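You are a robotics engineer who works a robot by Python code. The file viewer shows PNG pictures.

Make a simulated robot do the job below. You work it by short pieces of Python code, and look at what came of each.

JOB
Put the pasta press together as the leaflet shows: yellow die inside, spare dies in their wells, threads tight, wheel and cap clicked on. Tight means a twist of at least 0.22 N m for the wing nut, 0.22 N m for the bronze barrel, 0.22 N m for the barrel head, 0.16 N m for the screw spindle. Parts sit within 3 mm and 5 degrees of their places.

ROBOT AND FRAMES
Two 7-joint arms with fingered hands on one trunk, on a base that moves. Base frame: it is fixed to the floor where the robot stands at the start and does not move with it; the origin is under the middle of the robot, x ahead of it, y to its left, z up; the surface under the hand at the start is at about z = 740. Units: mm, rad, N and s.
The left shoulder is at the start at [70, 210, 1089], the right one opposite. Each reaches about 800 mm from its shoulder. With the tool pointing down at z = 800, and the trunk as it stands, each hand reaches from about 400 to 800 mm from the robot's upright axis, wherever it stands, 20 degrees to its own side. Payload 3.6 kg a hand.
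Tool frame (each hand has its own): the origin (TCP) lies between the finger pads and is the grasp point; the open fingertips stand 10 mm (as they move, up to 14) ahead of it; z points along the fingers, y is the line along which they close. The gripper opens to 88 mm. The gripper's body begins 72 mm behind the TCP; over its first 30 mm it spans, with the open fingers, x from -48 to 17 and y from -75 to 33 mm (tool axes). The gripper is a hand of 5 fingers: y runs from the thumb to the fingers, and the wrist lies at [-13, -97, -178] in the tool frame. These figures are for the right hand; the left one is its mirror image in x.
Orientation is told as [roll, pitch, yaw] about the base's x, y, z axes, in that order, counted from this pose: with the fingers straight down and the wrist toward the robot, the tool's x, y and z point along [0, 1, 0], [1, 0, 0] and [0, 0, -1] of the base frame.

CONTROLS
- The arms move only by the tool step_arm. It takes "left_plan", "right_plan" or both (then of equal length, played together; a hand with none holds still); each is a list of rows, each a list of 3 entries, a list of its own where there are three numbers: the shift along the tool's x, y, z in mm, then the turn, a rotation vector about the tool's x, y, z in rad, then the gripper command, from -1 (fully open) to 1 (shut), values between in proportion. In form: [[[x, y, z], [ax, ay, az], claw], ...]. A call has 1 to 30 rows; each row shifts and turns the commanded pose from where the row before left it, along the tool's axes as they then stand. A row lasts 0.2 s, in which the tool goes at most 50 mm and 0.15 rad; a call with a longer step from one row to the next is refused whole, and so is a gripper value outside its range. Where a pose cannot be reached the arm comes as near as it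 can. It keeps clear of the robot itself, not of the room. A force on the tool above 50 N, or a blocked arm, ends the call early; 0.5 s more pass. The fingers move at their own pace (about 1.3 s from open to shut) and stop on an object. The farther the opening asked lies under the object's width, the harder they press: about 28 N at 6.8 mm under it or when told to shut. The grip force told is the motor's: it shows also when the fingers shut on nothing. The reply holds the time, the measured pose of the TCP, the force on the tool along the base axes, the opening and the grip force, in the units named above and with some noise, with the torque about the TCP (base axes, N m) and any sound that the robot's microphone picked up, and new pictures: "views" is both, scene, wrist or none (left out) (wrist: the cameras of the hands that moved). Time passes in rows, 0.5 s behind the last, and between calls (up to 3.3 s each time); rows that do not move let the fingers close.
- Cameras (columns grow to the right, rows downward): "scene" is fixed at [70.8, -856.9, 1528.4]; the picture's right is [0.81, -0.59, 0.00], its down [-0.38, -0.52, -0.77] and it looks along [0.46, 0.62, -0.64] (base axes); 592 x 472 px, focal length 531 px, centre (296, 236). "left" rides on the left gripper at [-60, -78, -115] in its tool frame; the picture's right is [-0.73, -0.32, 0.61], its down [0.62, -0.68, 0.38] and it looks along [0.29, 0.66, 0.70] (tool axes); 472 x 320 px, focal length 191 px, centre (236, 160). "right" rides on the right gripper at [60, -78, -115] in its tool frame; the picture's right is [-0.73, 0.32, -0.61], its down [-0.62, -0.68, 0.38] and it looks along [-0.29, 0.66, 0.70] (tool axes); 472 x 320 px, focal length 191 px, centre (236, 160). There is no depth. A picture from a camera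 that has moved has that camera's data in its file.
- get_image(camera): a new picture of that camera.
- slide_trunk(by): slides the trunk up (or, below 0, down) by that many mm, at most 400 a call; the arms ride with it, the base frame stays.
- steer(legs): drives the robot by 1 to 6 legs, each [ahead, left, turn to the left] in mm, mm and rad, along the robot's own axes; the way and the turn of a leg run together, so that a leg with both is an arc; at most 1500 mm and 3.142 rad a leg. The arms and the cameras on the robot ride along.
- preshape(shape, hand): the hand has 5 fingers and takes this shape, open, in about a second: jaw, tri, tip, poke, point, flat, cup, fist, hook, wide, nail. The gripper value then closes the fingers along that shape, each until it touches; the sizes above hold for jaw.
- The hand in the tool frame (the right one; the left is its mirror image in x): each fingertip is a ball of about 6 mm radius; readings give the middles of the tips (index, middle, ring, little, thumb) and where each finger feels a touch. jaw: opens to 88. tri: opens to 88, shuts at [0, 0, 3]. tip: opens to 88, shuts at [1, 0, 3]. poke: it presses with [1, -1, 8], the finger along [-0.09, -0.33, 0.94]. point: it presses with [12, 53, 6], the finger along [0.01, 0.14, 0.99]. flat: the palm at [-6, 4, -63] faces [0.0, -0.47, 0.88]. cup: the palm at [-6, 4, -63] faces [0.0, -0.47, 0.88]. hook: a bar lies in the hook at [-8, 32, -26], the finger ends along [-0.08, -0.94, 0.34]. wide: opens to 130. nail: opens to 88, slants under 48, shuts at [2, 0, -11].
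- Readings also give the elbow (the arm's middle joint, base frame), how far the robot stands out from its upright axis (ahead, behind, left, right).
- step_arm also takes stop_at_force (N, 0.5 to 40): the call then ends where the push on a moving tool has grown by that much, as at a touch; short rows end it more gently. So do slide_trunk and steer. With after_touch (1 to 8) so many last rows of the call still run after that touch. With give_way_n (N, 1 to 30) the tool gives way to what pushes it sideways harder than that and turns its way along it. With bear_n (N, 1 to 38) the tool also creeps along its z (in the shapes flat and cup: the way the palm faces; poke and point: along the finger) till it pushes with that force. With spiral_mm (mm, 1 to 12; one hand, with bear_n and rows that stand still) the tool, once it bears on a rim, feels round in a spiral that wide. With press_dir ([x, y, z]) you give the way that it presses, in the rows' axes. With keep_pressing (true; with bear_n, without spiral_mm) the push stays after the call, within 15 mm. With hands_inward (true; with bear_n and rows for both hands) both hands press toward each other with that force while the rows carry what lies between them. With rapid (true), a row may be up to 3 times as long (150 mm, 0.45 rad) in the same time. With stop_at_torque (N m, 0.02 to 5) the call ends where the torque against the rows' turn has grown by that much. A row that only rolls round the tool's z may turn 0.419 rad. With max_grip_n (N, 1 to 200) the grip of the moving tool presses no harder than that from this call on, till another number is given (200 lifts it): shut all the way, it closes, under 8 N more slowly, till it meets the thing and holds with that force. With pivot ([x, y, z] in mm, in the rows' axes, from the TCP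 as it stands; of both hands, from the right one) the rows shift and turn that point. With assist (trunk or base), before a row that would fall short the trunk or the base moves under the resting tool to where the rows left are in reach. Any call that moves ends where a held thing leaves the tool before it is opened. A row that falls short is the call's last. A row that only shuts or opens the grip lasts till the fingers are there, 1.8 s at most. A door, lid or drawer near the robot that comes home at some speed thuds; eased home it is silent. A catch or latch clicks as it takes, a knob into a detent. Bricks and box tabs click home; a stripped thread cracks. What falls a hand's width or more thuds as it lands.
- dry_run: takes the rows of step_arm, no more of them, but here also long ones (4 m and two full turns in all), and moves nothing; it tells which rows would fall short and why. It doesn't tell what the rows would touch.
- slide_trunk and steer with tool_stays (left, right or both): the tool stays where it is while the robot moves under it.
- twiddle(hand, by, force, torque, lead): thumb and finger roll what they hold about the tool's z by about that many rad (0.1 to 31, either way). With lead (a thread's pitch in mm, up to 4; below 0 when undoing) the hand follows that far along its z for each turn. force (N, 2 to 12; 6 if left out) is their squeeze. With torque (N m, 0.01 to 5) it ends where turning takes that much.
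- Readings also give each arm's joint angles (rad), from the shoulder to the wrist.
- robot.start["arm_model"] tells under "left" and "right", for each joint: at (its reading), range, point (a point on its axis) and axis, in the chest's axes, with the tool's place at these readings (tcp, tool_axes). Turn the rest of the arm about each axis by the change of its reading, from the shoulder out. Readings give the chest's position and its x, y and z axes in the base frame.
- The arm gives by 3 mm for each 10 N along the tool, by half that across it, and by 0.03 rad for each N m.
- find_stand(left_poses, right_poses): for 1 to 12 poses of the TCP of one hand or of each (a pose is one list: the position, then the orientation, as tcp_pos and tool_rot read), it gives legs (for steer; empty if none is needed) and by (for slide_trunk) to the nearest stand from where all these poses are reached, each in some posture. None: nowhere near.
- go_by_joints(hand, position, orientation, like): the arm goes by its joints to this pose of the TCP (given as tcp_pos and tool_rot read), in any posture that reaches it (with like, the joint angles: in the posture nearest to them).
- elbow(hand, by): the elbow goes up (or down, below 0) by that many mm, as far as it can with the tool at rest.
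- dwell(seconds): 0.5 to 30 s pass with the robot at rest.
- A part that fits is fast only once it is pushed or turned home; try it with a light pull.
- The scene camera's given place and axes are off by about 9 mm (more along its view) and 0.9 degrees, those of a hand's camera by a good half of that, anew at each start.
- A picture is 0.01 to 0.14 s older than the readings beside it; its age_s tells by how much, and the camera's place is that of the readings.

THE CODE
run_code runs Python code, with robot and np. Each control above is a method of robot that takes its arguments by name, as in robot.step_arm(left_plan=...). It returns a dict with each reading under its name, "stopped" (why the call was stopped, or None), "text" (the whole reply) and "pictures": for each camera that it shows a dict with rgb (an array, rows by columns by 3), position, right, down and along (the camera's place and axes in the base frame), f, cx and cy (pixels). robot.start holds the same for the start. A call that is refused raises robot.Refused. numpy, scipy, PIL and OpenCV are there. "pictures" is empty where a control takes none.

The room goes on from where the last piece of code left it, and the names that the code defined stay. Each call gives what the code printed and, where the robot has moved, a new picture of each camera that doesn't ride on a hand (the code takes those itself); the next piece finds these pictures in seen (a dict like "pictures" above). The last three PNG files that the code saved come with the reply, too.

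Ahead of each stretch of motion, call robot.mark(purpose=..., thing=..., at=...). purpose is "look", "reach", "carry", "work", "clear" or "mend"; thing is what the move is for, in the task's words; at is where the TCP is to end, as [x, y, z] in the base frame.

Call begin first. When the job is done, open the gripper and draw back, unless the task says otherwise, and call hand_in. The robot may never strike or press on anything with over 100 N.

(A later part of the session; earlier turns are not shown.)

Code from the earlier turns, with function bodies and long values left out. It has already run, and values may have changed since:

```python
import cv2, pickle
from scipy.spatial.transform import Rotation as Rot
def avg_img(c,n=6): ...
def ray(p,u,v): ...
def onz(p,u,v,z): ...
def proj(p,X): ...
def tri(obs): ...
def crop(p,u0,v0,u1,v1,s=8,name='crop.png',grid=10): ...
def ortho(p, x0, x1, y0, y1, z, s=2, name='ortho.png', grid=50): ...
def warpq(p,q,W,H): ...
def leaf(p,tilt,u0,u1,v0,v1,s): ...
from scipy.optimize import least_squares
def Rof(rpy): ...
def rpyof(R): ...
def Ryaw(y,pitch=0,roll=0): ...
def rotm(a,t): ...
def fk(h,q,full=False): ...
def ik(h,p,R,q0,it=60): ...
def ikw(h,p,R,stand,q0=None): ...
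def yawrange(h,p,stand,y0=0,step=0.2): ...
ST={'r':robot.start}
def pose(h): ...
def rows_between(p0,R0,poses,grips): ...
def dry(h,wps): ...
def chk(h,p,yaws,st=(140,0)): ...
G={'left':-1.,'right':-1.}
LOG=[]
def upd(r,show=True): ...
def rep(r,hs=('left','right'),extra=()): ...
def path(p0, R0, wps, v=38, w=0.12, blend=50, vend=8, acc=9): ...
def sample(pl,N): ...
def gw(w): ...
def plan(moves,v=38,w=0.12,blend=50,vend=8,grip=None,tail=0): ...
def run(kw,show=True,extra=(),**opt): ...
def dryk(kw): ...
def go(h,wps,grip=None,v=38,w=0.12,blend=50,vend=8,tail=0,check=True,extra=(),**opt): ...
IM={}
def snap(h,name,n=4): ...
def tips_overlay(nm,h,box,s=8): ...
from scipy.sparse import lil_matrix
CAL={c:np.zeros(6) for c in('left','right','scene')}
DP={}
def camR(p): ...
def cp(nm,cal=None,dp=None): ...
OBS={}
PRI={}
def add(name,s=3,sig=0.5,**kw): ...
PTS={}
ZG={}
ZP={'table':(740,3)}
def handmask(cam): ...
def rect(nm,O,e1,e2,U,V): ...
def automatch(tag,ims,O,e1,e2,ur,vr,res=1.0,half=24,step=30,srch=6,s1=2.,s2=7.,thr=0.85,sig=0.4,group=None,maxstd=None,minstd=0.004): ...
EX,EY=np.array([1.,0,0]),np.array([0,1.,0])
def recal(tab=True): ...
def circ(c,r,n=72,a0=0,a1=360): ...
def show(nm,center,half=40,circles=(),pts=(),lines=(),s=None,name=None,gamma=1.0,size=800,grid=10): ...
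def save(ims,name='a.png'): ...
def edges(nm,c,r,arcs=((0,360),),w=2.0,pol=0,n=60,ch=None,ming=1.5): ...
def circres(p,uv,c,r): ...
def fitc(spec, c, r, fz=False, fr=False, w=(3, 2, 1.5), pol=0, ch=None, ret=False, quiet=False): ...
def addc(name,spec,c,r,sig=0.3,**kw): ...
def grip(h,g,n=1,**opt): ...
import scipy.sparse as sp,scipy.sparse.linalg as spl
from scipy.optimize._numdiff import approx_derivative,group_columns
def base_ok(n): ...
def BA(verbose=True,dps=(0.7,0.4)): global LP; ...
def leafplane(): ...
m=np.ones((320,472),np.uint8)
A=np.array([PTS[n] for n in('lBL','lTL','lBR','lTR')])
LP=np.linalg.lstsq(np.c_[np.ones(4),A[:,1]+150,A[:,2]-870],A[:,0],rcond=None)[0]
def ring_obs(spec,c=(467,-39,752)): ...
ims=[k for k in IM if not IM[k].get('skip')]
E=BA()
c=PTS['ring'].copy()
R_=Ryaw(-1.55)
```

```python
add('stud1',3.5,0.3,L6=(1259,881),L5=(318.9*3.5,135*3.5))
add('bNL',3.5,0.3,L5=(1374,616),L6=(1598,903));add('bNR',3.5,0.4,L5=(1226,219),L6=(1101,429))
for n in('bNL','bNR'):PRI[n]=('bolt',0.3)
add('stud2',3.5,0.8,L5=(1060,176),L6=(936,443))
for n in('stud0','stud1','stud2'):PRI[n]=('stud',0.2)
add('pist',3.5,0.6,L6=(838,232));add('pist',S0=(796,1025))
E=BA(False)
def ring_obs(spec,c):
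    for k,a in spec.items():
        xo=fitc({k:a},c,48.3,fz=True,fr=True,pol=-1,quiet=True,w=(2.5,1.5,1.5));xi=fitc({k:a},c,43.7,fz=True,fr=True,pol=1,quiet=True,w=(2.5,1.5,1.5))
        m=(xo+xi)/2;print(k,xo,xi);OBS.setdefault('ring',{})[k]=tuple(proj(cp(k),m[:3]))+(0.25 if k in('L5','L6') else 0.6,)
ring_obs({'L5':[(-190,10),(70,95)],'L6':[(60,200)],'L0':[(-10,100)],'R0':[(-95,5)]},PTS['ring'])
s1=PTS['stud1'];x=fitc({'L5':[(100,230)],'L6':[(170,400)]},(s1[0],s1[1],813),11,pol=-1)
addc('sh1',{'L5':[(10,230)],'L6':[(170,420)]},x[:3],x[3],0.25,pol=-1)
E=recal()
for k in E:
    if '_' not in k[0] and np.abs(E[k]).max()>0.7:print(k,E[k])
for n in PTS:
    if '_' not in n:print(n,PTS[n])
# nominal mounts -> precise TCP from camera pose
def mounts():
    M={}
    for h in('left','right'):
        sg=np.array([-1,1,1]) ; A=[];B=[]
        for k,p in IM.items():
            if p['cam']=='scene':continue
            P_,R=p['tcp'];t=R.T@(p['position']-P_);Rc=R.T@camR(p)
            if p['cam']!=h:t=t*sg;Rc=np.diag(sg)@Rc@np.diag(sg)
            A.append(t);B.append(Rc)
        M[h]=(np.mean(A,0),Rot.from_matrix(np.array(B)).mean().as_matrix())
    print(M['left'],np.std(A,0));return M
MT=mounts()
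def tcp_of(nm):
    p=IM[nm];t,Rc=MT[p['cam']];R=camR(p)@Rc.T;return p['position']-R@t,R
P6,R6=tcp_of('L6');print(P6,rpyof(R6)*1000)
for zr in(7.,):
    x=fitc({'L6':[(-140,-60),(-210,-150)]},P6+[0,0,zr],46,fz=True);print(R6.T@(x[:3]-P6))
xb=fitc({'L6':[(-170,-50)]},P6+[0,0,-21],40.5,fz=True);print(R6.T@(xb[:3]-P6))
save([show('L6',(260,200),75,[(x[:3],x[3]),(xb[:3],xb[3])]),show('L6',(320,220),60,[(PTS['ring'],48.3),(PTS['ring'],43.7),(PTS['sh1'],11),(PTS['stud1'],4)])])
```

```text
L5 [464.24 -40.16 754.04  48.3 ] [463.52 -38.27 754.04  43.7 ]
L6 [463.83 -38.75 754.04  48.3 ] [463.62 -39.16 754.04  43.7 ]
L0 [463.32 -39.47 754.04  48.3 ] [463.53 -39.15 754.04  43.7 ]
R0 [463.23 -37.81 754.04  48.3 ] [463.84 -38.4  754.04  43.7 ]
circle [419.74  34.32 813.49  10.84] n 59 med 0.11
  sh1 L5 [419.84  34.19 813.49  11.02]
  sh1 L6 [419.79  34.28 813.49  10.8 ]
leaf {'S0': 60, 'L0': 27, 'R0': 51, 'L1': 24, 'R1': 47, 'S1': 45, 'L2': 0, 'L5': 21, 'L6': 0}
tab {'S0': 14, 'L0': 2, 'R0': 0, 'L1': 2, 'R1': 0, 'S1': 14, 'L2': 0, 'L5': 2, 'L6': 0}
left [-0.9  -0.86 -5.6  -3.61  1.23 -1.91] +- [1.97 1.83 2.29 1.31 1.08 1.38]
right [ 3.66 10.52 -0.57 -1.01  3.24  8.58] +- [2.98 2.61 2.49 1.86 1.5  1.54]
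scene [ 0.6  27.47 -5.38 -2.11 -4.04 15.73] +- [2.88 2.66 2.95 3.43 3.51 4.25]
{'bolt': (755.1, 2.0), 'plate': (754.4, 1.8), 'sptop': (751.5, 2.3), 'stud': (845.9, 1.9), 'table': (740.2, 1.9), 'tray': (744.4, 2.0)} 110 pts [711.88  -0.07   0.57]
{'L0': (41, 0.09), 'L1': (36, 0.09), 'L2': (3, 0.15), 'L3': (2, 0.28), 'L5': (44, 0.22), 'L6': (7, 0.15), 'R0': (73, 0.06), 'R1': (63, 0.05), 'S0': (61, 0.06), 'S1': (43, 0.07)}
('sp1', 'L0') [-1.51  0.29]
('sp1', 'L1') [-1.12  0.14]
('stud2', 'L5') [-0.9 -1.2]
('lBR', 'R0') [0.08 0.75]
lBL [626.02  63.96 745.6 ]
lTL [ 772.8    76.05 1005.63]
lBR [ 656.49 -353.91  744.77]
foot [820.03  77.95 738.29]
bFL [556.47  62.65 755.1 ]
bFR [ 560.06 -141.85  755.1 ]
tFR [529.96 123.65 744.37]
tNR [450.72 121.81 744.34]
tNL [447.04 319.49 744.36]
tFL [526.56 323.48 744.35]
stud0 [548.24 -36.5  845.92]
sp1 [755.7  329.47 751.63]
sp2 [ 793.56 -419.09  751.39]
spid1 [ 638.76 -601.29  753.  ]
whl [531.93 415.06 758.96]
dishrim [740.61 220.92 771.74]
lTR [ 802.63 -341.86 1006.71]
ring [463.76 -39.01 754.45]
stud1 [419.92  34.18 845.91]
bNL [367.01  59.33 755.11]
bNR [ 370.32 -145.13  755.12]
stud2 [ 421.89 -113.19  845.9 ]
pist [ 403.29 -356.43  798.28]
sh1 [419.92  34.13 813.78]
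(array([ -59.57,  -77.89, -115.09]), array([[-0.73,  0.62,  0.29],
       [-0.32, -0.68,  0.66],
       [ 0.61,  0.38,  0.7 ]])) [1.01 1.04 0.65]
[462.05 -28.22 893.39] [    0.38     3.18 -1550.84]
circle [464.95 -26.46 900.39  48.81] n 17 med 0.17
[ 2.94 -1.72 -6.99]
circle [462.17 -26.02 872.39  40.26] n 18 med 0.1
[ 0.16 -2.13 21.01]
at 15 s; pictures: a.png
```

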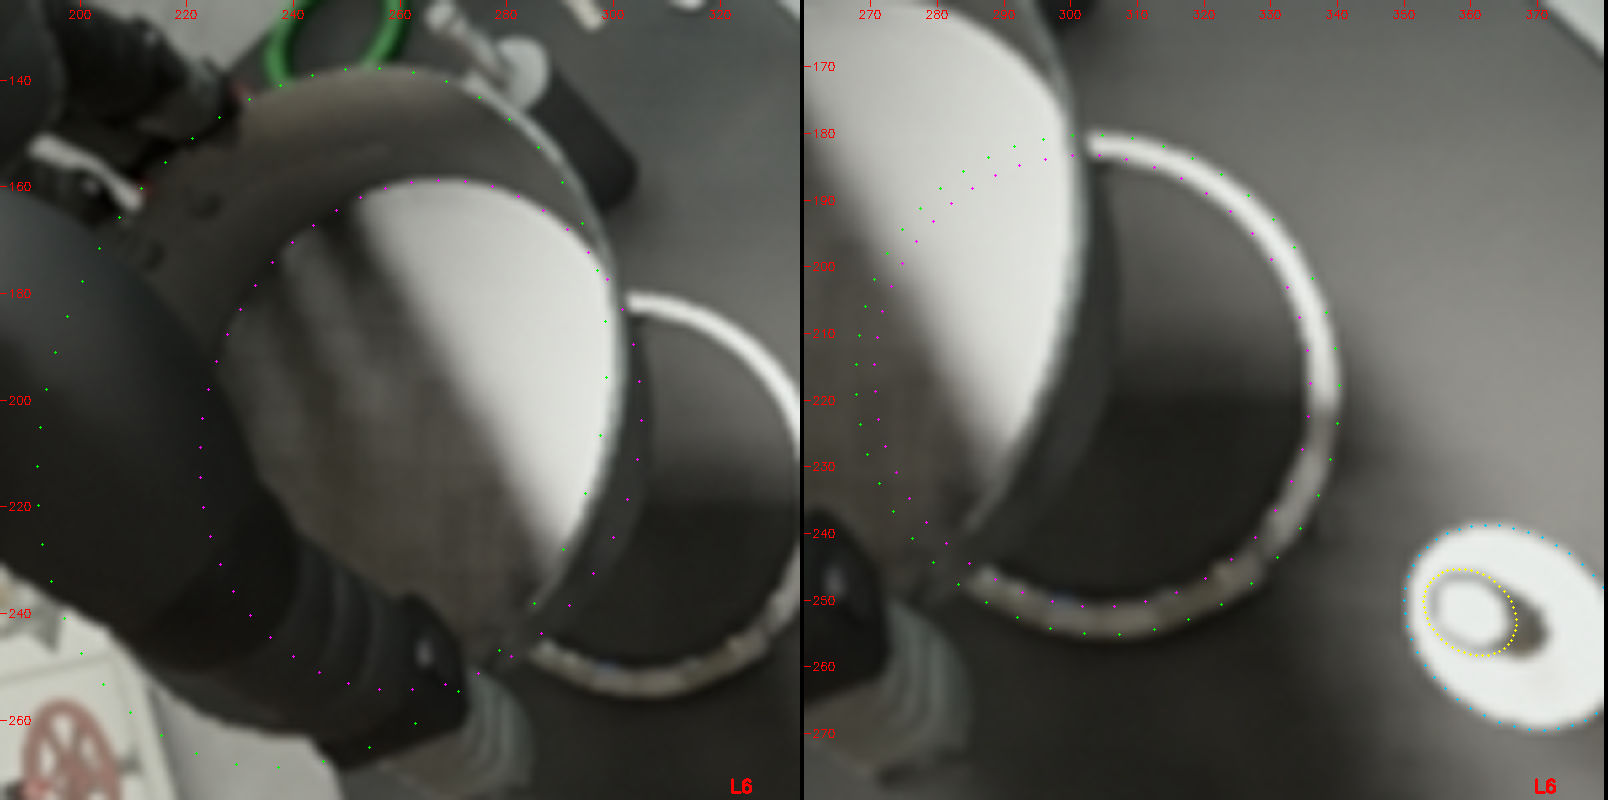

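```python
P4,R4=tcp_of('L4')
x=fitc({'L4':[(-130,60),(150,175)]},P4+[0,0,8],46.3,pol=0,w=(3,2,1.5));print(R4.T@(x[:3]-P4),P4)
xb=fitc({'L4':[(-60,70)]},P4+[0,0,-21.5],40.5,fz=True);print(R4.T@(xb[:3]-P4))
xb6=fitc({'L6':[(-160,-10)]},P6+[0,0,-21.5],40.5,fz=True);print(R6.T@(xb6[:3]-P6))
x6=fitc({'L6':[(-240,-40)]},P6+[0,0,8],46.3,fr=True);print(R6.T@(x6[:3]-P6))
save([show('L4',(260,200),75,[(x[:3],x[3]),(xb[:3],xb[3])]),show('L6',(260,200),75,[(x6[:3],x6[3]),(xb6[:3],xb6[3])])])
```

```text
circle [711.97 220.39 801.74  36.52] n 21 med 0.21
[-12.86 -23.7  -37.07] [738.89 221.85 764.67]
circle [737.46 221.77 743.17  38.5 ] n 17 med 0.07
[-0.78 -1.2  21.5 ]
circle [461.39 -27.57 871.89  38.85] n 18 med 0.18
[-0.65 -0.59 21.5 ]
circle [463.53 -31.72 897.4   46.3 ] n 21 med 0.31
[ 1.41  3.51 -4.02]
at 15 s; pictures: a.png
```

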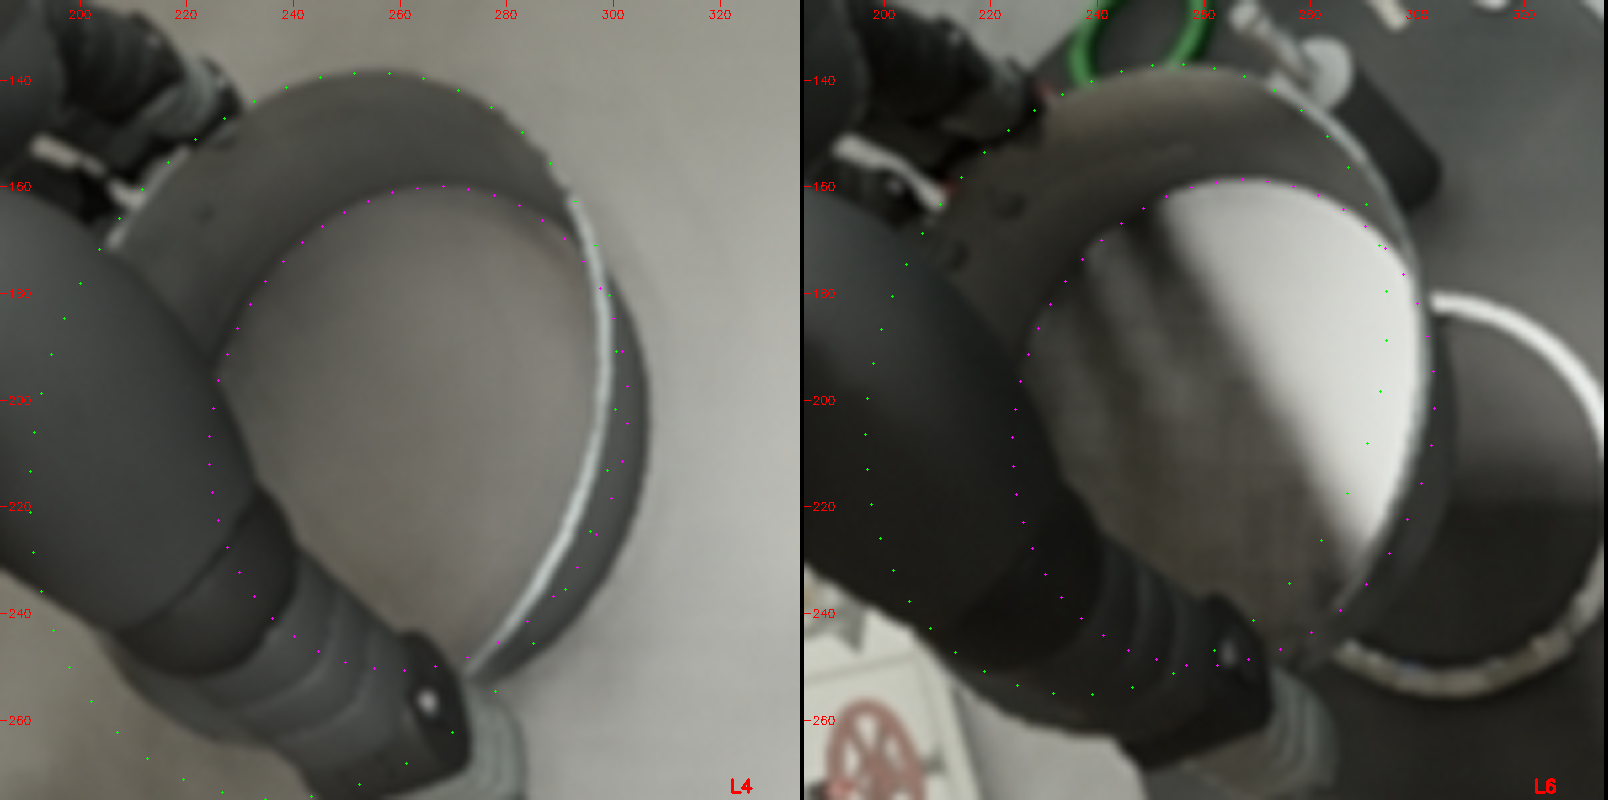

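```python
def fitm(obs,c,r,fz=False,fr=False):
    x=np.r_[c,r].astype(float);free=[0,1]+([] if fz else[2])+([] if fr else[3])
    def f(y):
        xx=x.copy();xx[free]=y;return np.concatenate([circres(cp(k),np.array(uv,float),xx[:3],xx[3]) for k,uv in obs.items()])
    s=least_squares(f,x[free],loss='cauchy',f_scale=0.7);x[free]=s.x;print('circle',x,np.round(s.fun,1));return x
uv=[(240.5,140.9),(255.5,137.4),(271.4,140),(285.5,149.4),(296.8,166.3),(302,185),(300.5,205.6),(294,224.4),(285.5,239.4),(221.8,258.5),(233,261.5),(209.6,250.6)]
for r_ in(46,47,48):
    x=fitm({'L6':uv},P6+[0,0,8],r_,fr=True);print(R6.T@(x[:3]-P6))
x=fitm({'L6':uv},P6+[0,0,8],47,fz=True);print(R6.T@(x[:3]-P6))
uv=[(307,195),(306.7,210),(303.5,225),(298,235),(304.5,183)]
x=fitm({'L6':uv},P6+[0,0,-24],42,fz=True,fr=True);print(R6.T@(x[:3]-P6))
```

```text
circle [460.05 -24.51 901.66  46.  ] [-0.3 -0.3  0.1  0.8  0.7 -0.3 -0.2  0.1 -0.5  0.3  1.3 -1.2]
[-1.92 -3.78 -8.26]
circle [461.26 -26.11 899.27  47.  ] [-0.3 -0.3  0.1  0.8  0.7 -0.3 -0.2  0.1 -0.5  0.3  1.3 -1.2]
[-0.74 -2.14 -5.87]
circle [462.47 -27.71 896.88  48.  ] [-0.3 -0.3  0.1  0.8  0.7 -0.3 -0.2  0.1 -0.5  0.3  1.3 -1.2]
[ 0.44 -0.51 -3.49]
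circle [460.19 -24.69 901.39  46.11] [-0.3 -0.3  0.1  0.8  0.7 -0.3 -0.2  0.1 -0.5  0.3  1.3 -1.2]
[-1.78 -3.59 -7.99]
circle [462.74 -26.76 869.39  42.  ] [ 0.2  0.6 -0.2 -0.1 -0.4]
[ 0.72 -1.37 24.  ]
at 15 s; pictures: none, as the robot has not moved
```

```python
MS=[]
for k,p in IM.items():
    if p['cam']!='scene' and k!='R5':
        P_,R=p['tcp'];t=R.T@(p['position']-P_);Rc=R.T@camR(p);sg=np.array([-1,1,1])
        MS.append((t*sg,np.diag(sg)@Rc@np.diag(sg)) if p['cam']=='right' else (t,Rc))
PC={}
def rpose(h):
    r=ST['r']; return np.array(r[h+'_tcp_pos'],float),Rof(r[h+'_tool_rot'])
def pose(h):
    key=len(LOG)
    if PC.get(h,(None,))[0]!=key:
        p=robot.get_image(camera=h)['pictures'][h];P_,R=rpose(h);sg=np.array([-1,1,1]) if h=='right' else np.ones(3)
        t=R.T@(p['position']-P_);Rc=R.T@camR(p);MS.append((t*sg,np.diag(sg)@Rc@np.diag(sg)))
        t=np.median([m[0] for m in MS],0);Rc=Rot.from_matrix(np.array([m[1] for m in MS])).mean().as_matrix();s2=np.array([-1,1,1])
        MT['left']=(t,Rc);MT['right']=(t*s2,np.diag(s2)@Rc@np.diag(s2))
        t,Rc=MT[h];R=camR(p)@Rc.T;PC[h]=(key,p['position']-R@t,R)
    return PC[h][1].copy(),PC[h][2].copy()
def where(h):
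    p,R=pose(h);print('  >',h,p,rpyof(R)*1000);return p,R
CEN=np.array([463.6,-38.8,0])
R_=Ryaw(-1.55);tgt=CEN-R_@[-0.2,-1.5,0]
go('left',[(tgt+[0,0,865],R_),(tgt+[0,0,786],R_)],v=25,vend=4,blend=15)
p,R=where('left');print(tgt)
snap('left','L7');IM['L7']['skip']=True
show('L7',(270,200),80,[(PTS['ring'],48.3),(PTS['ring'],43.7)],name='a.png');
```

```text
rows 7 t 16.6 stopped: None
  left [466.6, -41.0, 785.0] [-0.002, 0.002, -1.55] F [0.4, -0.2, -1.6] T [0.02, 0.01, 0.02] w 83.8 gf 14.0
   left_touch : [[-4.5, 45.9, -7.7], [8.5, 45.0, 3.1], [21.1, 39.1, 0.1], None, [-1.4, -47.3, -4.9]]
   left joints allow a turn about the tool's z of : [2.094, -2.967]
  > left [464.57 -39.98 784.99] [    0.28     3.15 -1547.9 ]
[463.83 -40.3    0.  ]
at 17 s; pictures: scene, a.png
```

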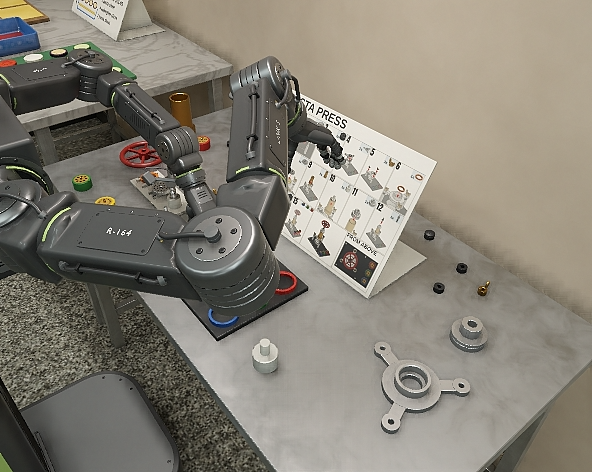

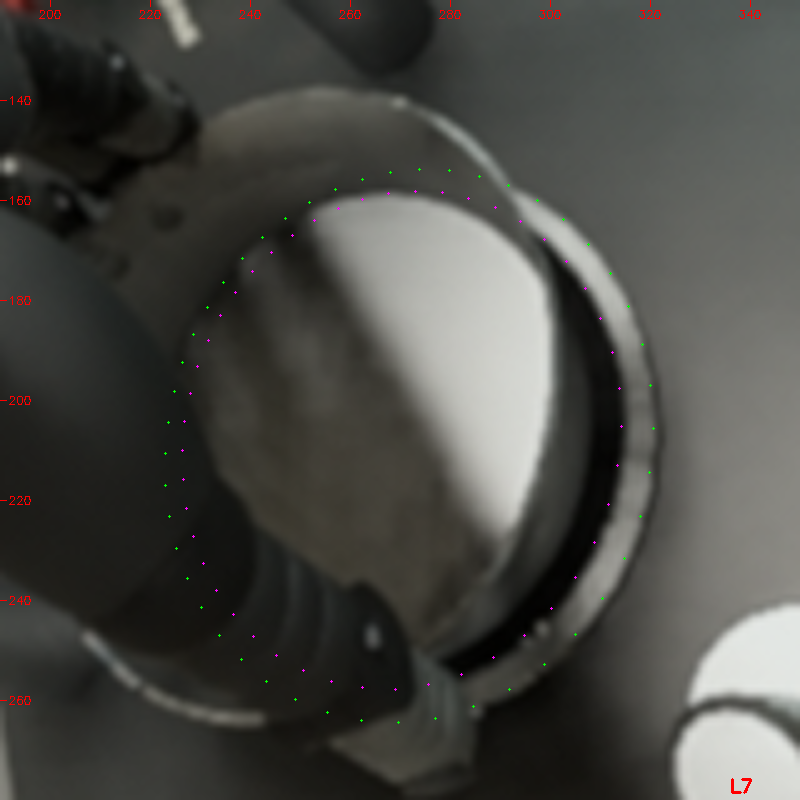

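```python
def down(h,d,F=3,step=3,xy=(0,0),g=None,**opt):
    p,R=pose(h);n=int(np.ceil(abs(d)/step));g=G[h] if g is None else g
    rows=[[list(R.T@np.array([xy[0]*(i==0),xy[1]*(i==0),-d/n])),[0,0,0],g] for i in range(n)]
    return run({h+'_plan':rows},stop_at_force=F,**opt)
r=down('left',15,3,2.5,xy=(-0.6,0))
where('left');snap('left','L8');IM['L8']['skip']=True
show('L8',(270,200),80,[(PTS['ring'],48.3),(PTS['ring'],43.7)],name='a.png',gamma=0.7);
```

```text
rows 6 t 18.0 stopped: stopped in row 5 (left hand): the force on the tool changed by as much as was asked; the commanded pose now lies on the row's line, as far along as the tool got
  left [465.7, -39.7, 780.0] [-0.001, 0.002, -1.548] F [-0.4, -0.6, 0.2] T [0.02, -0.01, -0.03] w 83.9 gf 14.1
   left_touch : [[-5.7, 45.5, -6.5], [7.9, 44.9, 3.4], [20.5, 40.3, -0.4], None, [-0.9, -47.7, -4.4]]
   left joints allow a turn about the tool's z of : [2.094, -2.967]
   stopped in row 5 (left hand) : the force on the tool changed by as much as was asked; the commanded pose now lies on the row's line, as far along as the tool got
  > left [463.86 -40.28 781.05] [    0.58     1.26 -1549.17]
at 18 s; pictures: scene, a.png
```

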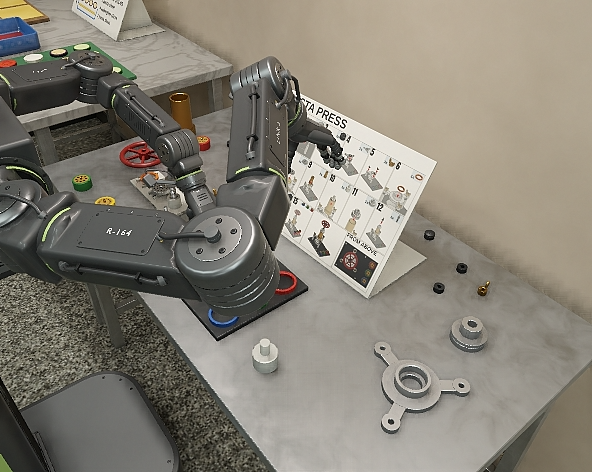

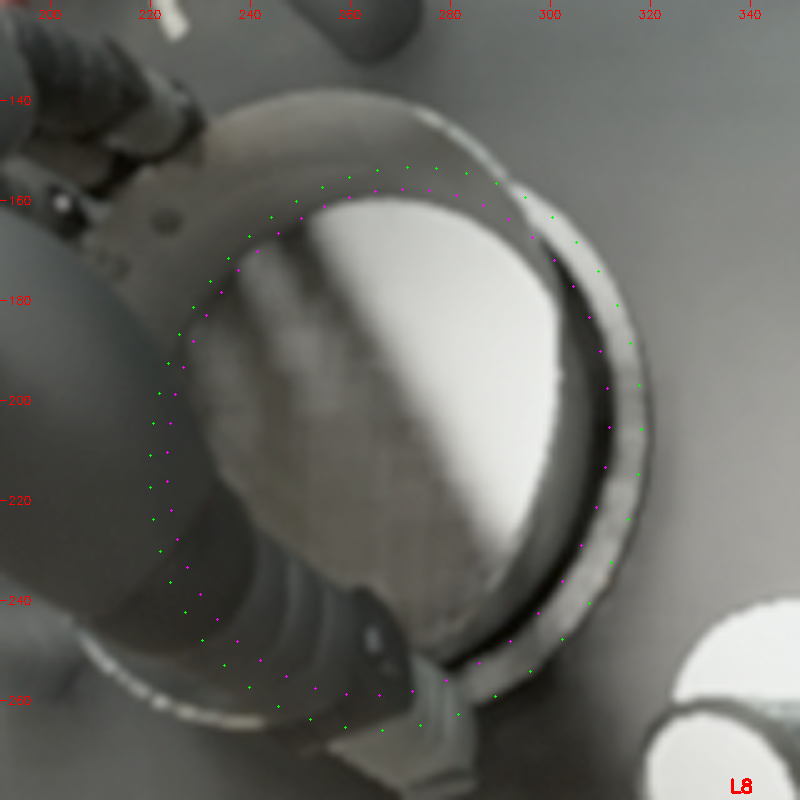

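```python
PRI.pop('ring')
ring_obs({'L7':[(125,230)],'L8':[(125,230)]},PTS['ring']+[0,0,1])
for k in('L7','L8'):OBS['ring'][k]=OBS['ring'][k][:2]+(0.4,)
save([show('L8',(345,265),40,[(PTS['sh1'],11),(PTS['stud1'],4)]),show('L7',(345,265),40,[(PTS['sh1'],11),(PTS['stud1'],4)])],'b.png')
E=BA()
for n in('ring','sh1','stud1'):print(n,PTS[n],{k:E[(n,k)] for k in OBS[n]})
s1=PTS['sh1'];s2=PTS['stud2']
save([show('L5',(338,165),18,[((s1[0],s1[1],z),11) for z in(748,752,756)],gamma=0.5,size=600),show('L5',(318,92),14,[((s2[0],s2[1],z),11) for z in(748,752,756)],gamma=0.5,size=600),show('L5',(410,184),14,pts=[onz(cp('L5'),412,186,752)],gamma=.7,size=600)])
crop(IM['L8'],0,0,472,320,3.5,'c.png',20);
```

```text
L7 [463.81 -38.14 755.45  48.3 ] [463.28 -37.96 755.45  43.7 ]
L8 [462.66 -39.15 755.45  48.3 ] [462.29 -38.56 755.45  43.7 ]
left [-0.96 -0.29 -4.78 -3.75  1.17 -1.98] +- [1.92 1.77 2.31 1.27 1.05 1.38]
right [ 3.31  9.72  0.08 -0.79  3.55  8.57] +- [2.97 2.67 2.48 1.84 1.5  1.53]
scene [ 0.71 27.24 -4.3  -2.02 -3.7  15.45] +- [2.86 2.67 2.95 3.43 3.51 4.15]
{'bolt': (755.0, 1.9), 'plate': (753.7, 1.8), 'sptop': (751.2, 2.3), 'stud': (845.9, 1.9), 'table': (740.0, 1.9), 'tray': (744.6, 2.0)} 110 pts [711.73  -0.07   0.57]
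{'L0': (41, 0.09), 'L1': (36, 0.08), 'L2': (3, 0.11), 'L3': (2, 0.31), 'L5': (44, 0.21), 'L6': (7, 0.13), 'L7': (1, 0.26), 'L8': (1, 0.43), 'R0': (73, 0.06), 'R1': (63, 0.05), 'S0': (61, 0.06), 'S1': (43, 0.07)}
ring [463.44 -38.74 755.06] {'L5': array([ 0.08, -0.05]), 'L0': array([-0.08, -0.02]), 'R0': array([0.06, 0.07]), 'L6': array([0.05, 0.  ]), 'L7': array([ 0.04, -0.26]), 'L8': array([-0.23,  0.36])}
sh1 [419.84  34.19 813.71] {'L5': array([ 0.01, -0.  ]), 'L6': array([-0.,  0.])}
stud1 [419.84  34.22 845.87] {'L6': array([ 0.01, -0.03]), 'L5': array([-0.02,  0.04])}
at 18 s; pictures: b.png, a.png, c.png
```

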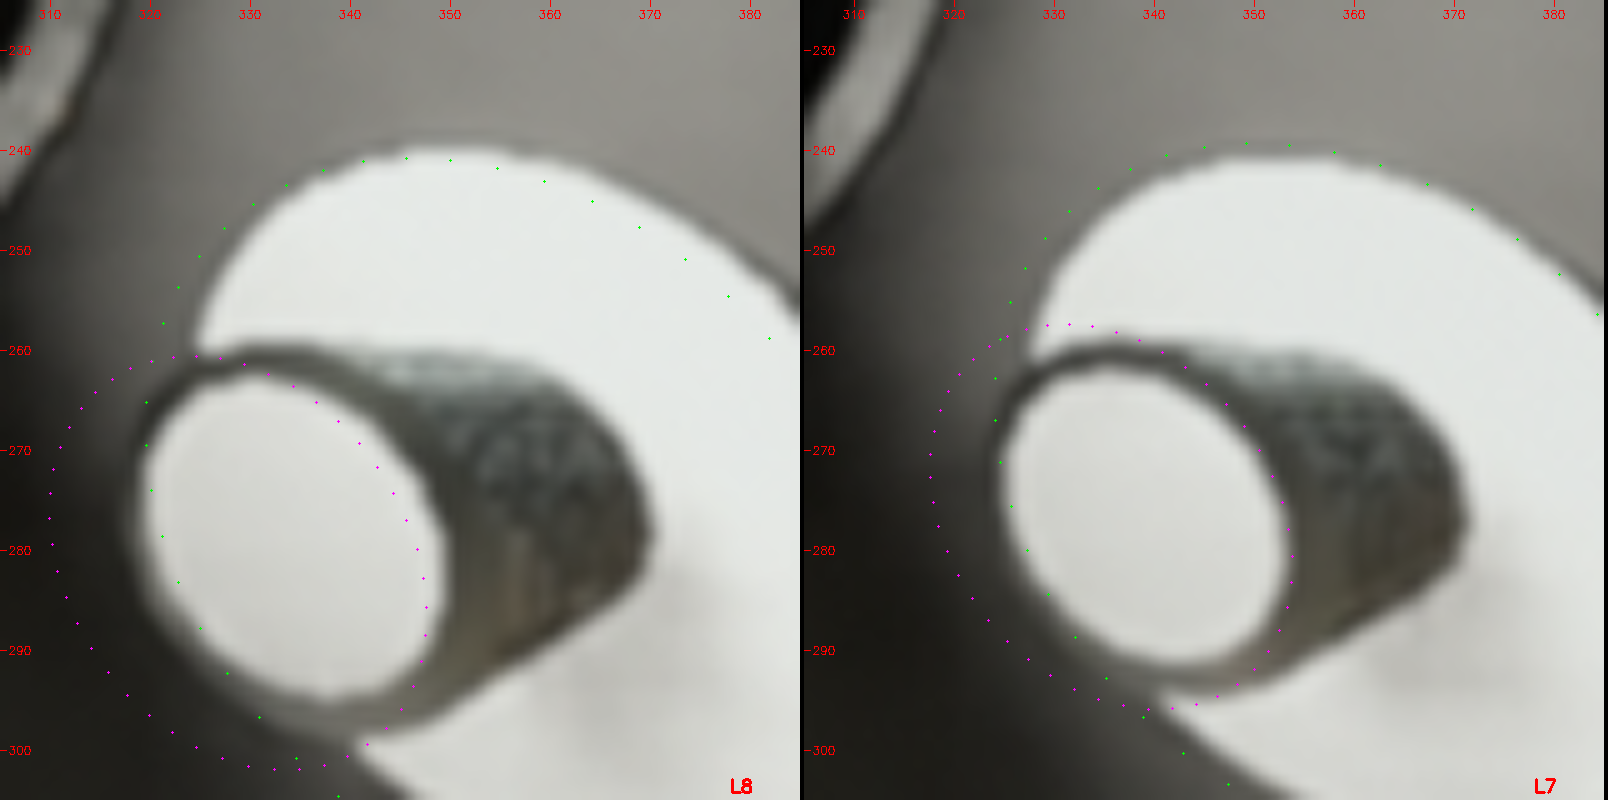

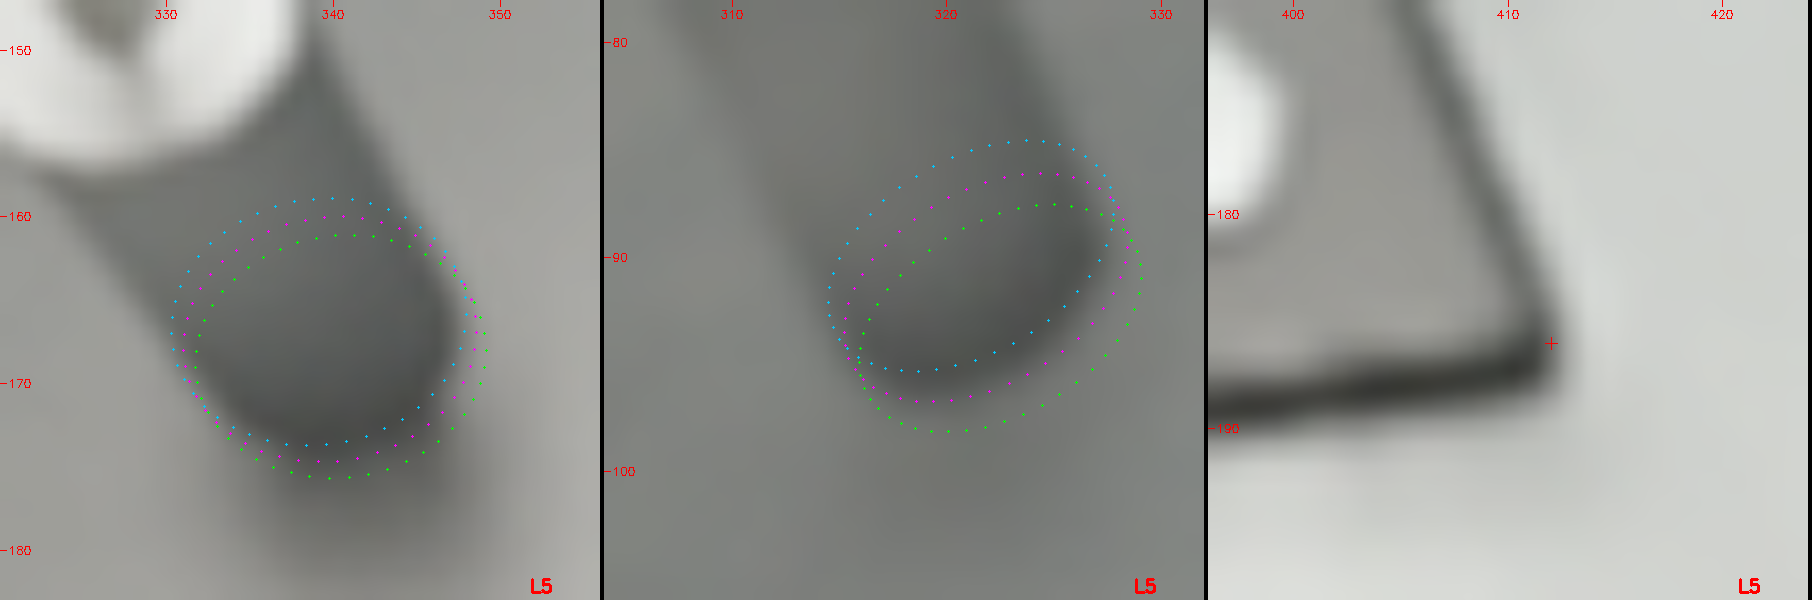

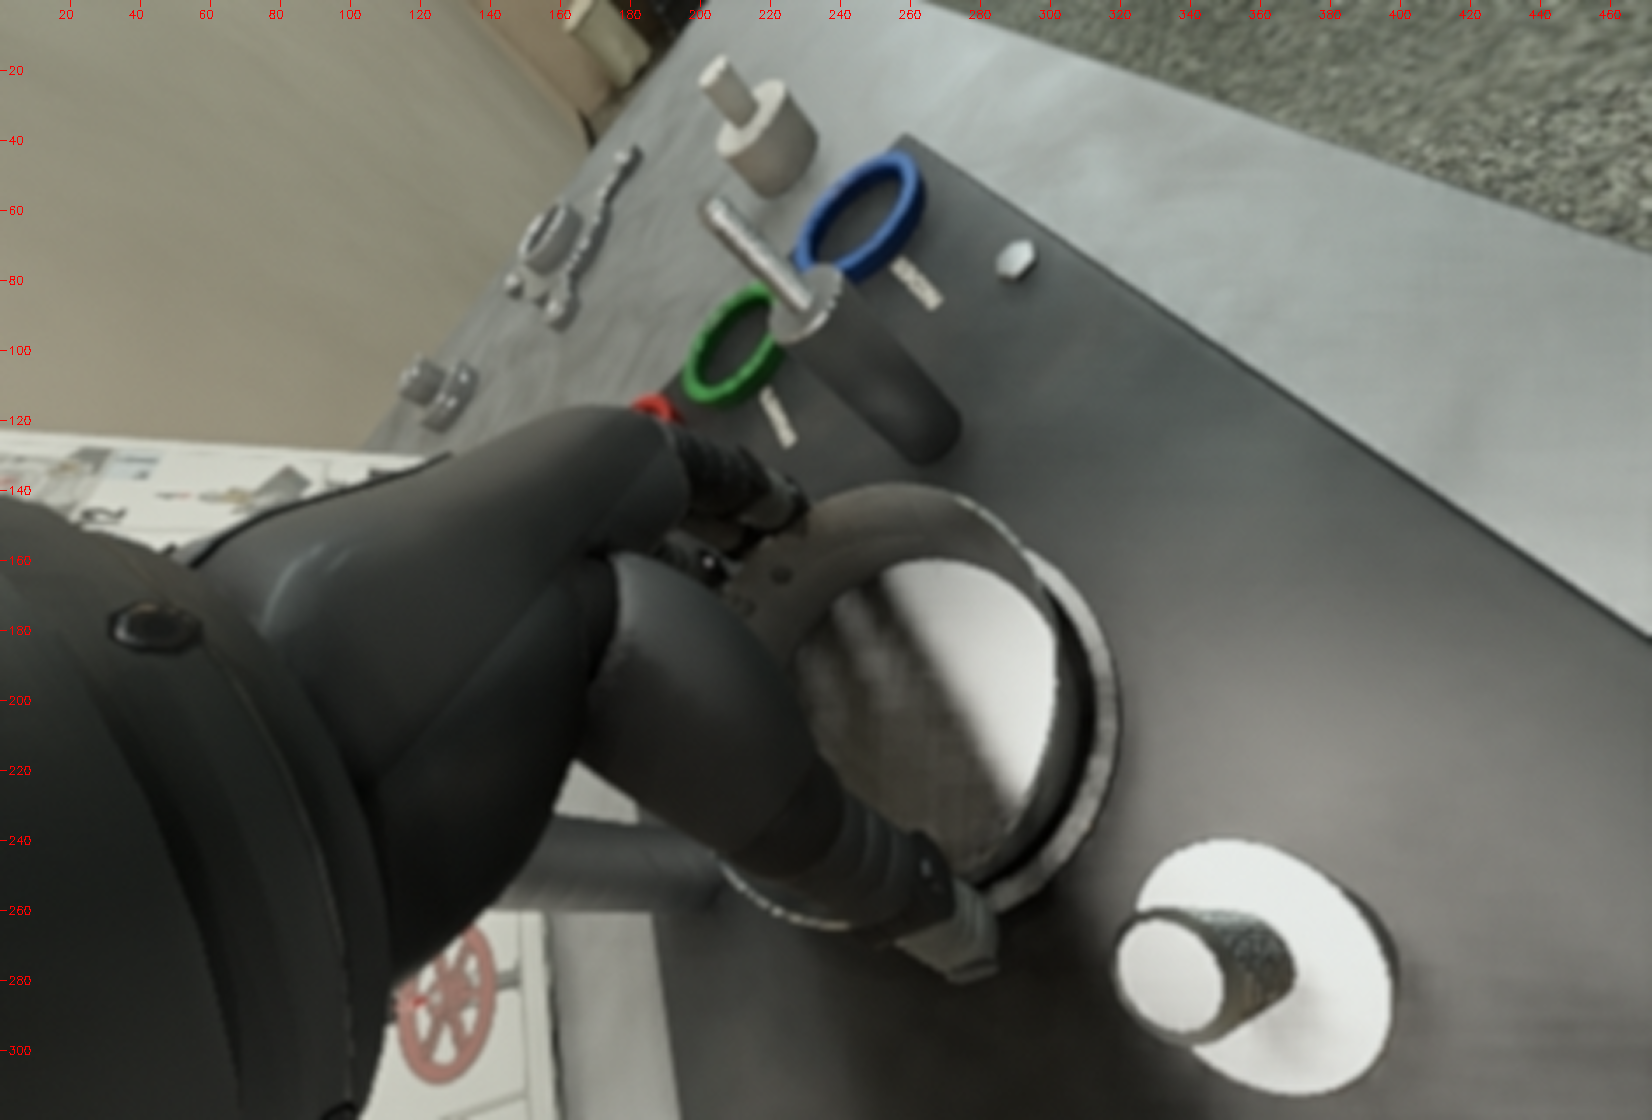

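```python
d=PTS['dishrim']
for k in('L2','L3'):
    e=edges(k,(d[0],d[1],740),41.5,[(175,245)],3,1);X=np.array([onz(cp(k),u,v,740) for u,v in e]);print(k,np.linalg.norm(X[:,:2]-d[:2],axis=1))
xi=fitc({'L8':[(120,225)]},(463,-39,756),43.7,fz=True,fr=True,pol=1)
e=edges('L8',(464,-39,756),41,[(115,215)],3,-1);X=np.array([onz(cp('L8'),u,v,756) for u,v in e])-xi[:3]
print(np.c_[np.degrees(np.arctan2(X[:,1],X[:,0]))%360,np.linalg.norm(X[:,:2],axis=1)].T)
for k in('L7','L8'):
    fitc({k:[(150,380)]},PTS['sh1'],11,fz=True,pol=-1,w=(6,3,2));fitc({k:None},PTS['stud1']+[-.5,0,0],3.2,fz=True,pol=-1,w=(8,3,2))
```

```text
L2 [41.02 40.82 40.61 40.6  40.68 40.56 40.86 41.17 39.94 40.82 41.73]
L3 [41.23 41.15 40.94 40.86 40.7  40.47 40.53 40.52 40.5  40.57 41.82]
circle [462.58 -38.53 756.    43.7 ] n 12 med 0.15
[[113.61 120.43 127.24 134.09 140.95 147.84 154.74 168.65 175.52 182.41 189.26 196.09 202.88 209.71 216.47]
 [ 40.88  40.77  40.47  40.31  40.03  40.14  39.51  37.26  38.44  38.31  38.27  38.41  38.47  38.91  39.  ]]
circle [419.26  34.42 813.71  10.65] n 31 med 0.1
circle [419.09  34.31 845.87   3.04] n 60 med 0.1
circle [418.91  34.49 813.71  10.74] n 31 med 0.1
circle [418.94  34.49 845.87   3.1 ] n 60 med 0.1
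at 18 s; pictures: none, as the robot has not moved
```

```python
p,R=pose('left')
rows=[[list(R.T@np.array([-2.3,-0.6,0.5])),[0,0,0],1]]+[[list(R.T@np.array([0,0,-2.])),[0,0,0],1]]*5
r=run({'left_plan':rows},stop_at_force=3)
where('left');snap('left','L9');IM['L9']['skip']=True
show('L9',(270,200),80,[(PTS['ring'],48.3),(PTS['ring'],43.7)],name='a.png',gamma=0.7);
```

```text
rows 6 t 19.4 stopped: stopped in row 4 (left hand): the force on the tool changed by as much as was asked; the commanded pose now lies on the row's line, as far along as the tool got
  left [463.3, -42.0, 780.2] [0.0, 0.005, -1.548] F [-0.3, 0.5, -0.2] T [0.09, 0.01, 0.03] w 84.4 gf 14.2
   left_touch : [[-5.0, 45.0, -8.4], [8.3, 43.4, 3.7], [21.4, 40.4, -1.1], None, [-0.3, -48.2, -3.5]]
   left joints allow a turn about the tool's z of : [2.094, -2.967]
   stopped in row 4 (left hand) : the force on the tool changed by as much as was asked; the commanded pose now lies on the row's line, as far along as the tool got
  > left [463.21 -40.32 779.21] [    0.38     4.26 -1549.23]
at 19 s; pictures: scene, a.png
```

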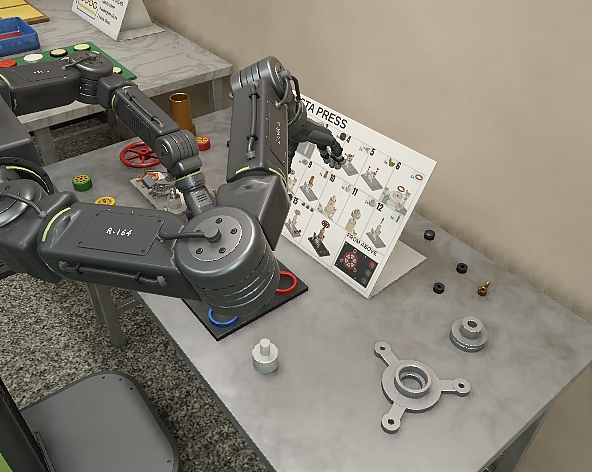

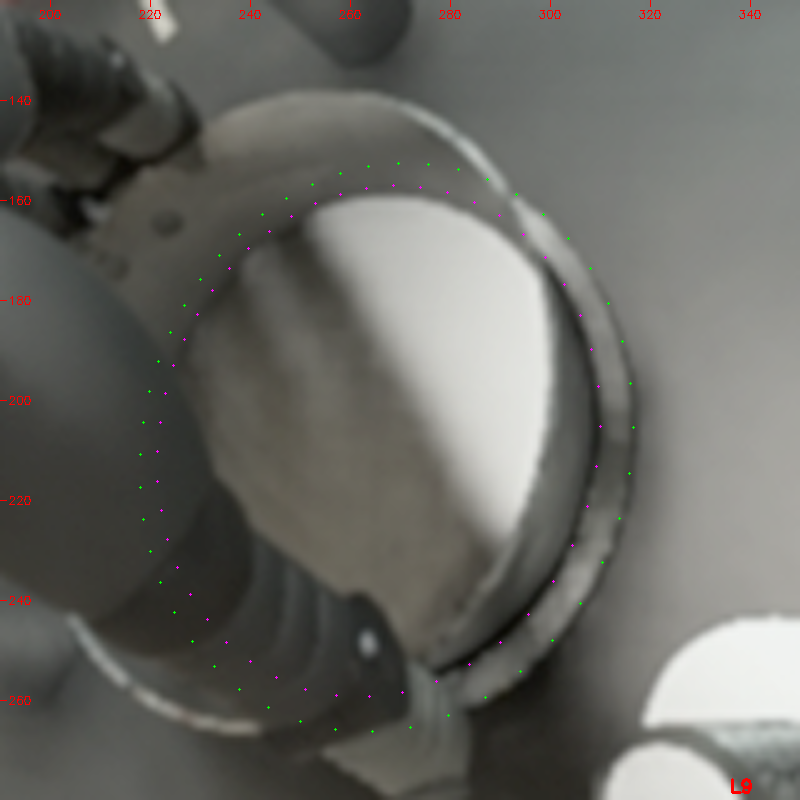

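```python
robot.mark(purpose='clear',thing='dish',at=[463,-40,900])
r=grip('left',1-2*104/130)
snap('left','L10');IM['L10']['skip']=True
x=fitc({'L10':[(-150,-50),(165,235)]},(463.5,-39,784),46.3,fz=True,fr=True)
xi=fitc({'L10':[(120,225)]},(463,-39,756),43.7,fz=True,fr=True,pol=1)
save([show('L10',(270,200),80,[(PTS['ring'],48.3),(PTS['ring'],43.7),((463.5,-39,784),46.3),((463.5,-39,754),39.5)],gamma=0.7),show('L9',(270,200),80,[((463.5,-39,784),46.3)],gamma=0.7)]);
```

```text
rows 1 t 21.3 stopped: None
  left [463.2, -42.0, 780.4] [0.002, 0.002, -1.549] F [-0.4, -0.1, 0.0] T [0.03, -0.02, -0.02] w 105.3 gf 0.1
   left_mean force : [0.28, 0.29, 0.23]
   right_mean force : [0.03, 0.18, 0.02]
   left joints allow a turn about the tool's z of : [2.094, -2.967]
circle [461.15 -37.61 784.    46.3 ] n 24 med 0.13
circle [463.23 -37.02 756.    43.7 ] n 11 med 0.12
at 21 s; pictures: scene, a.png
```

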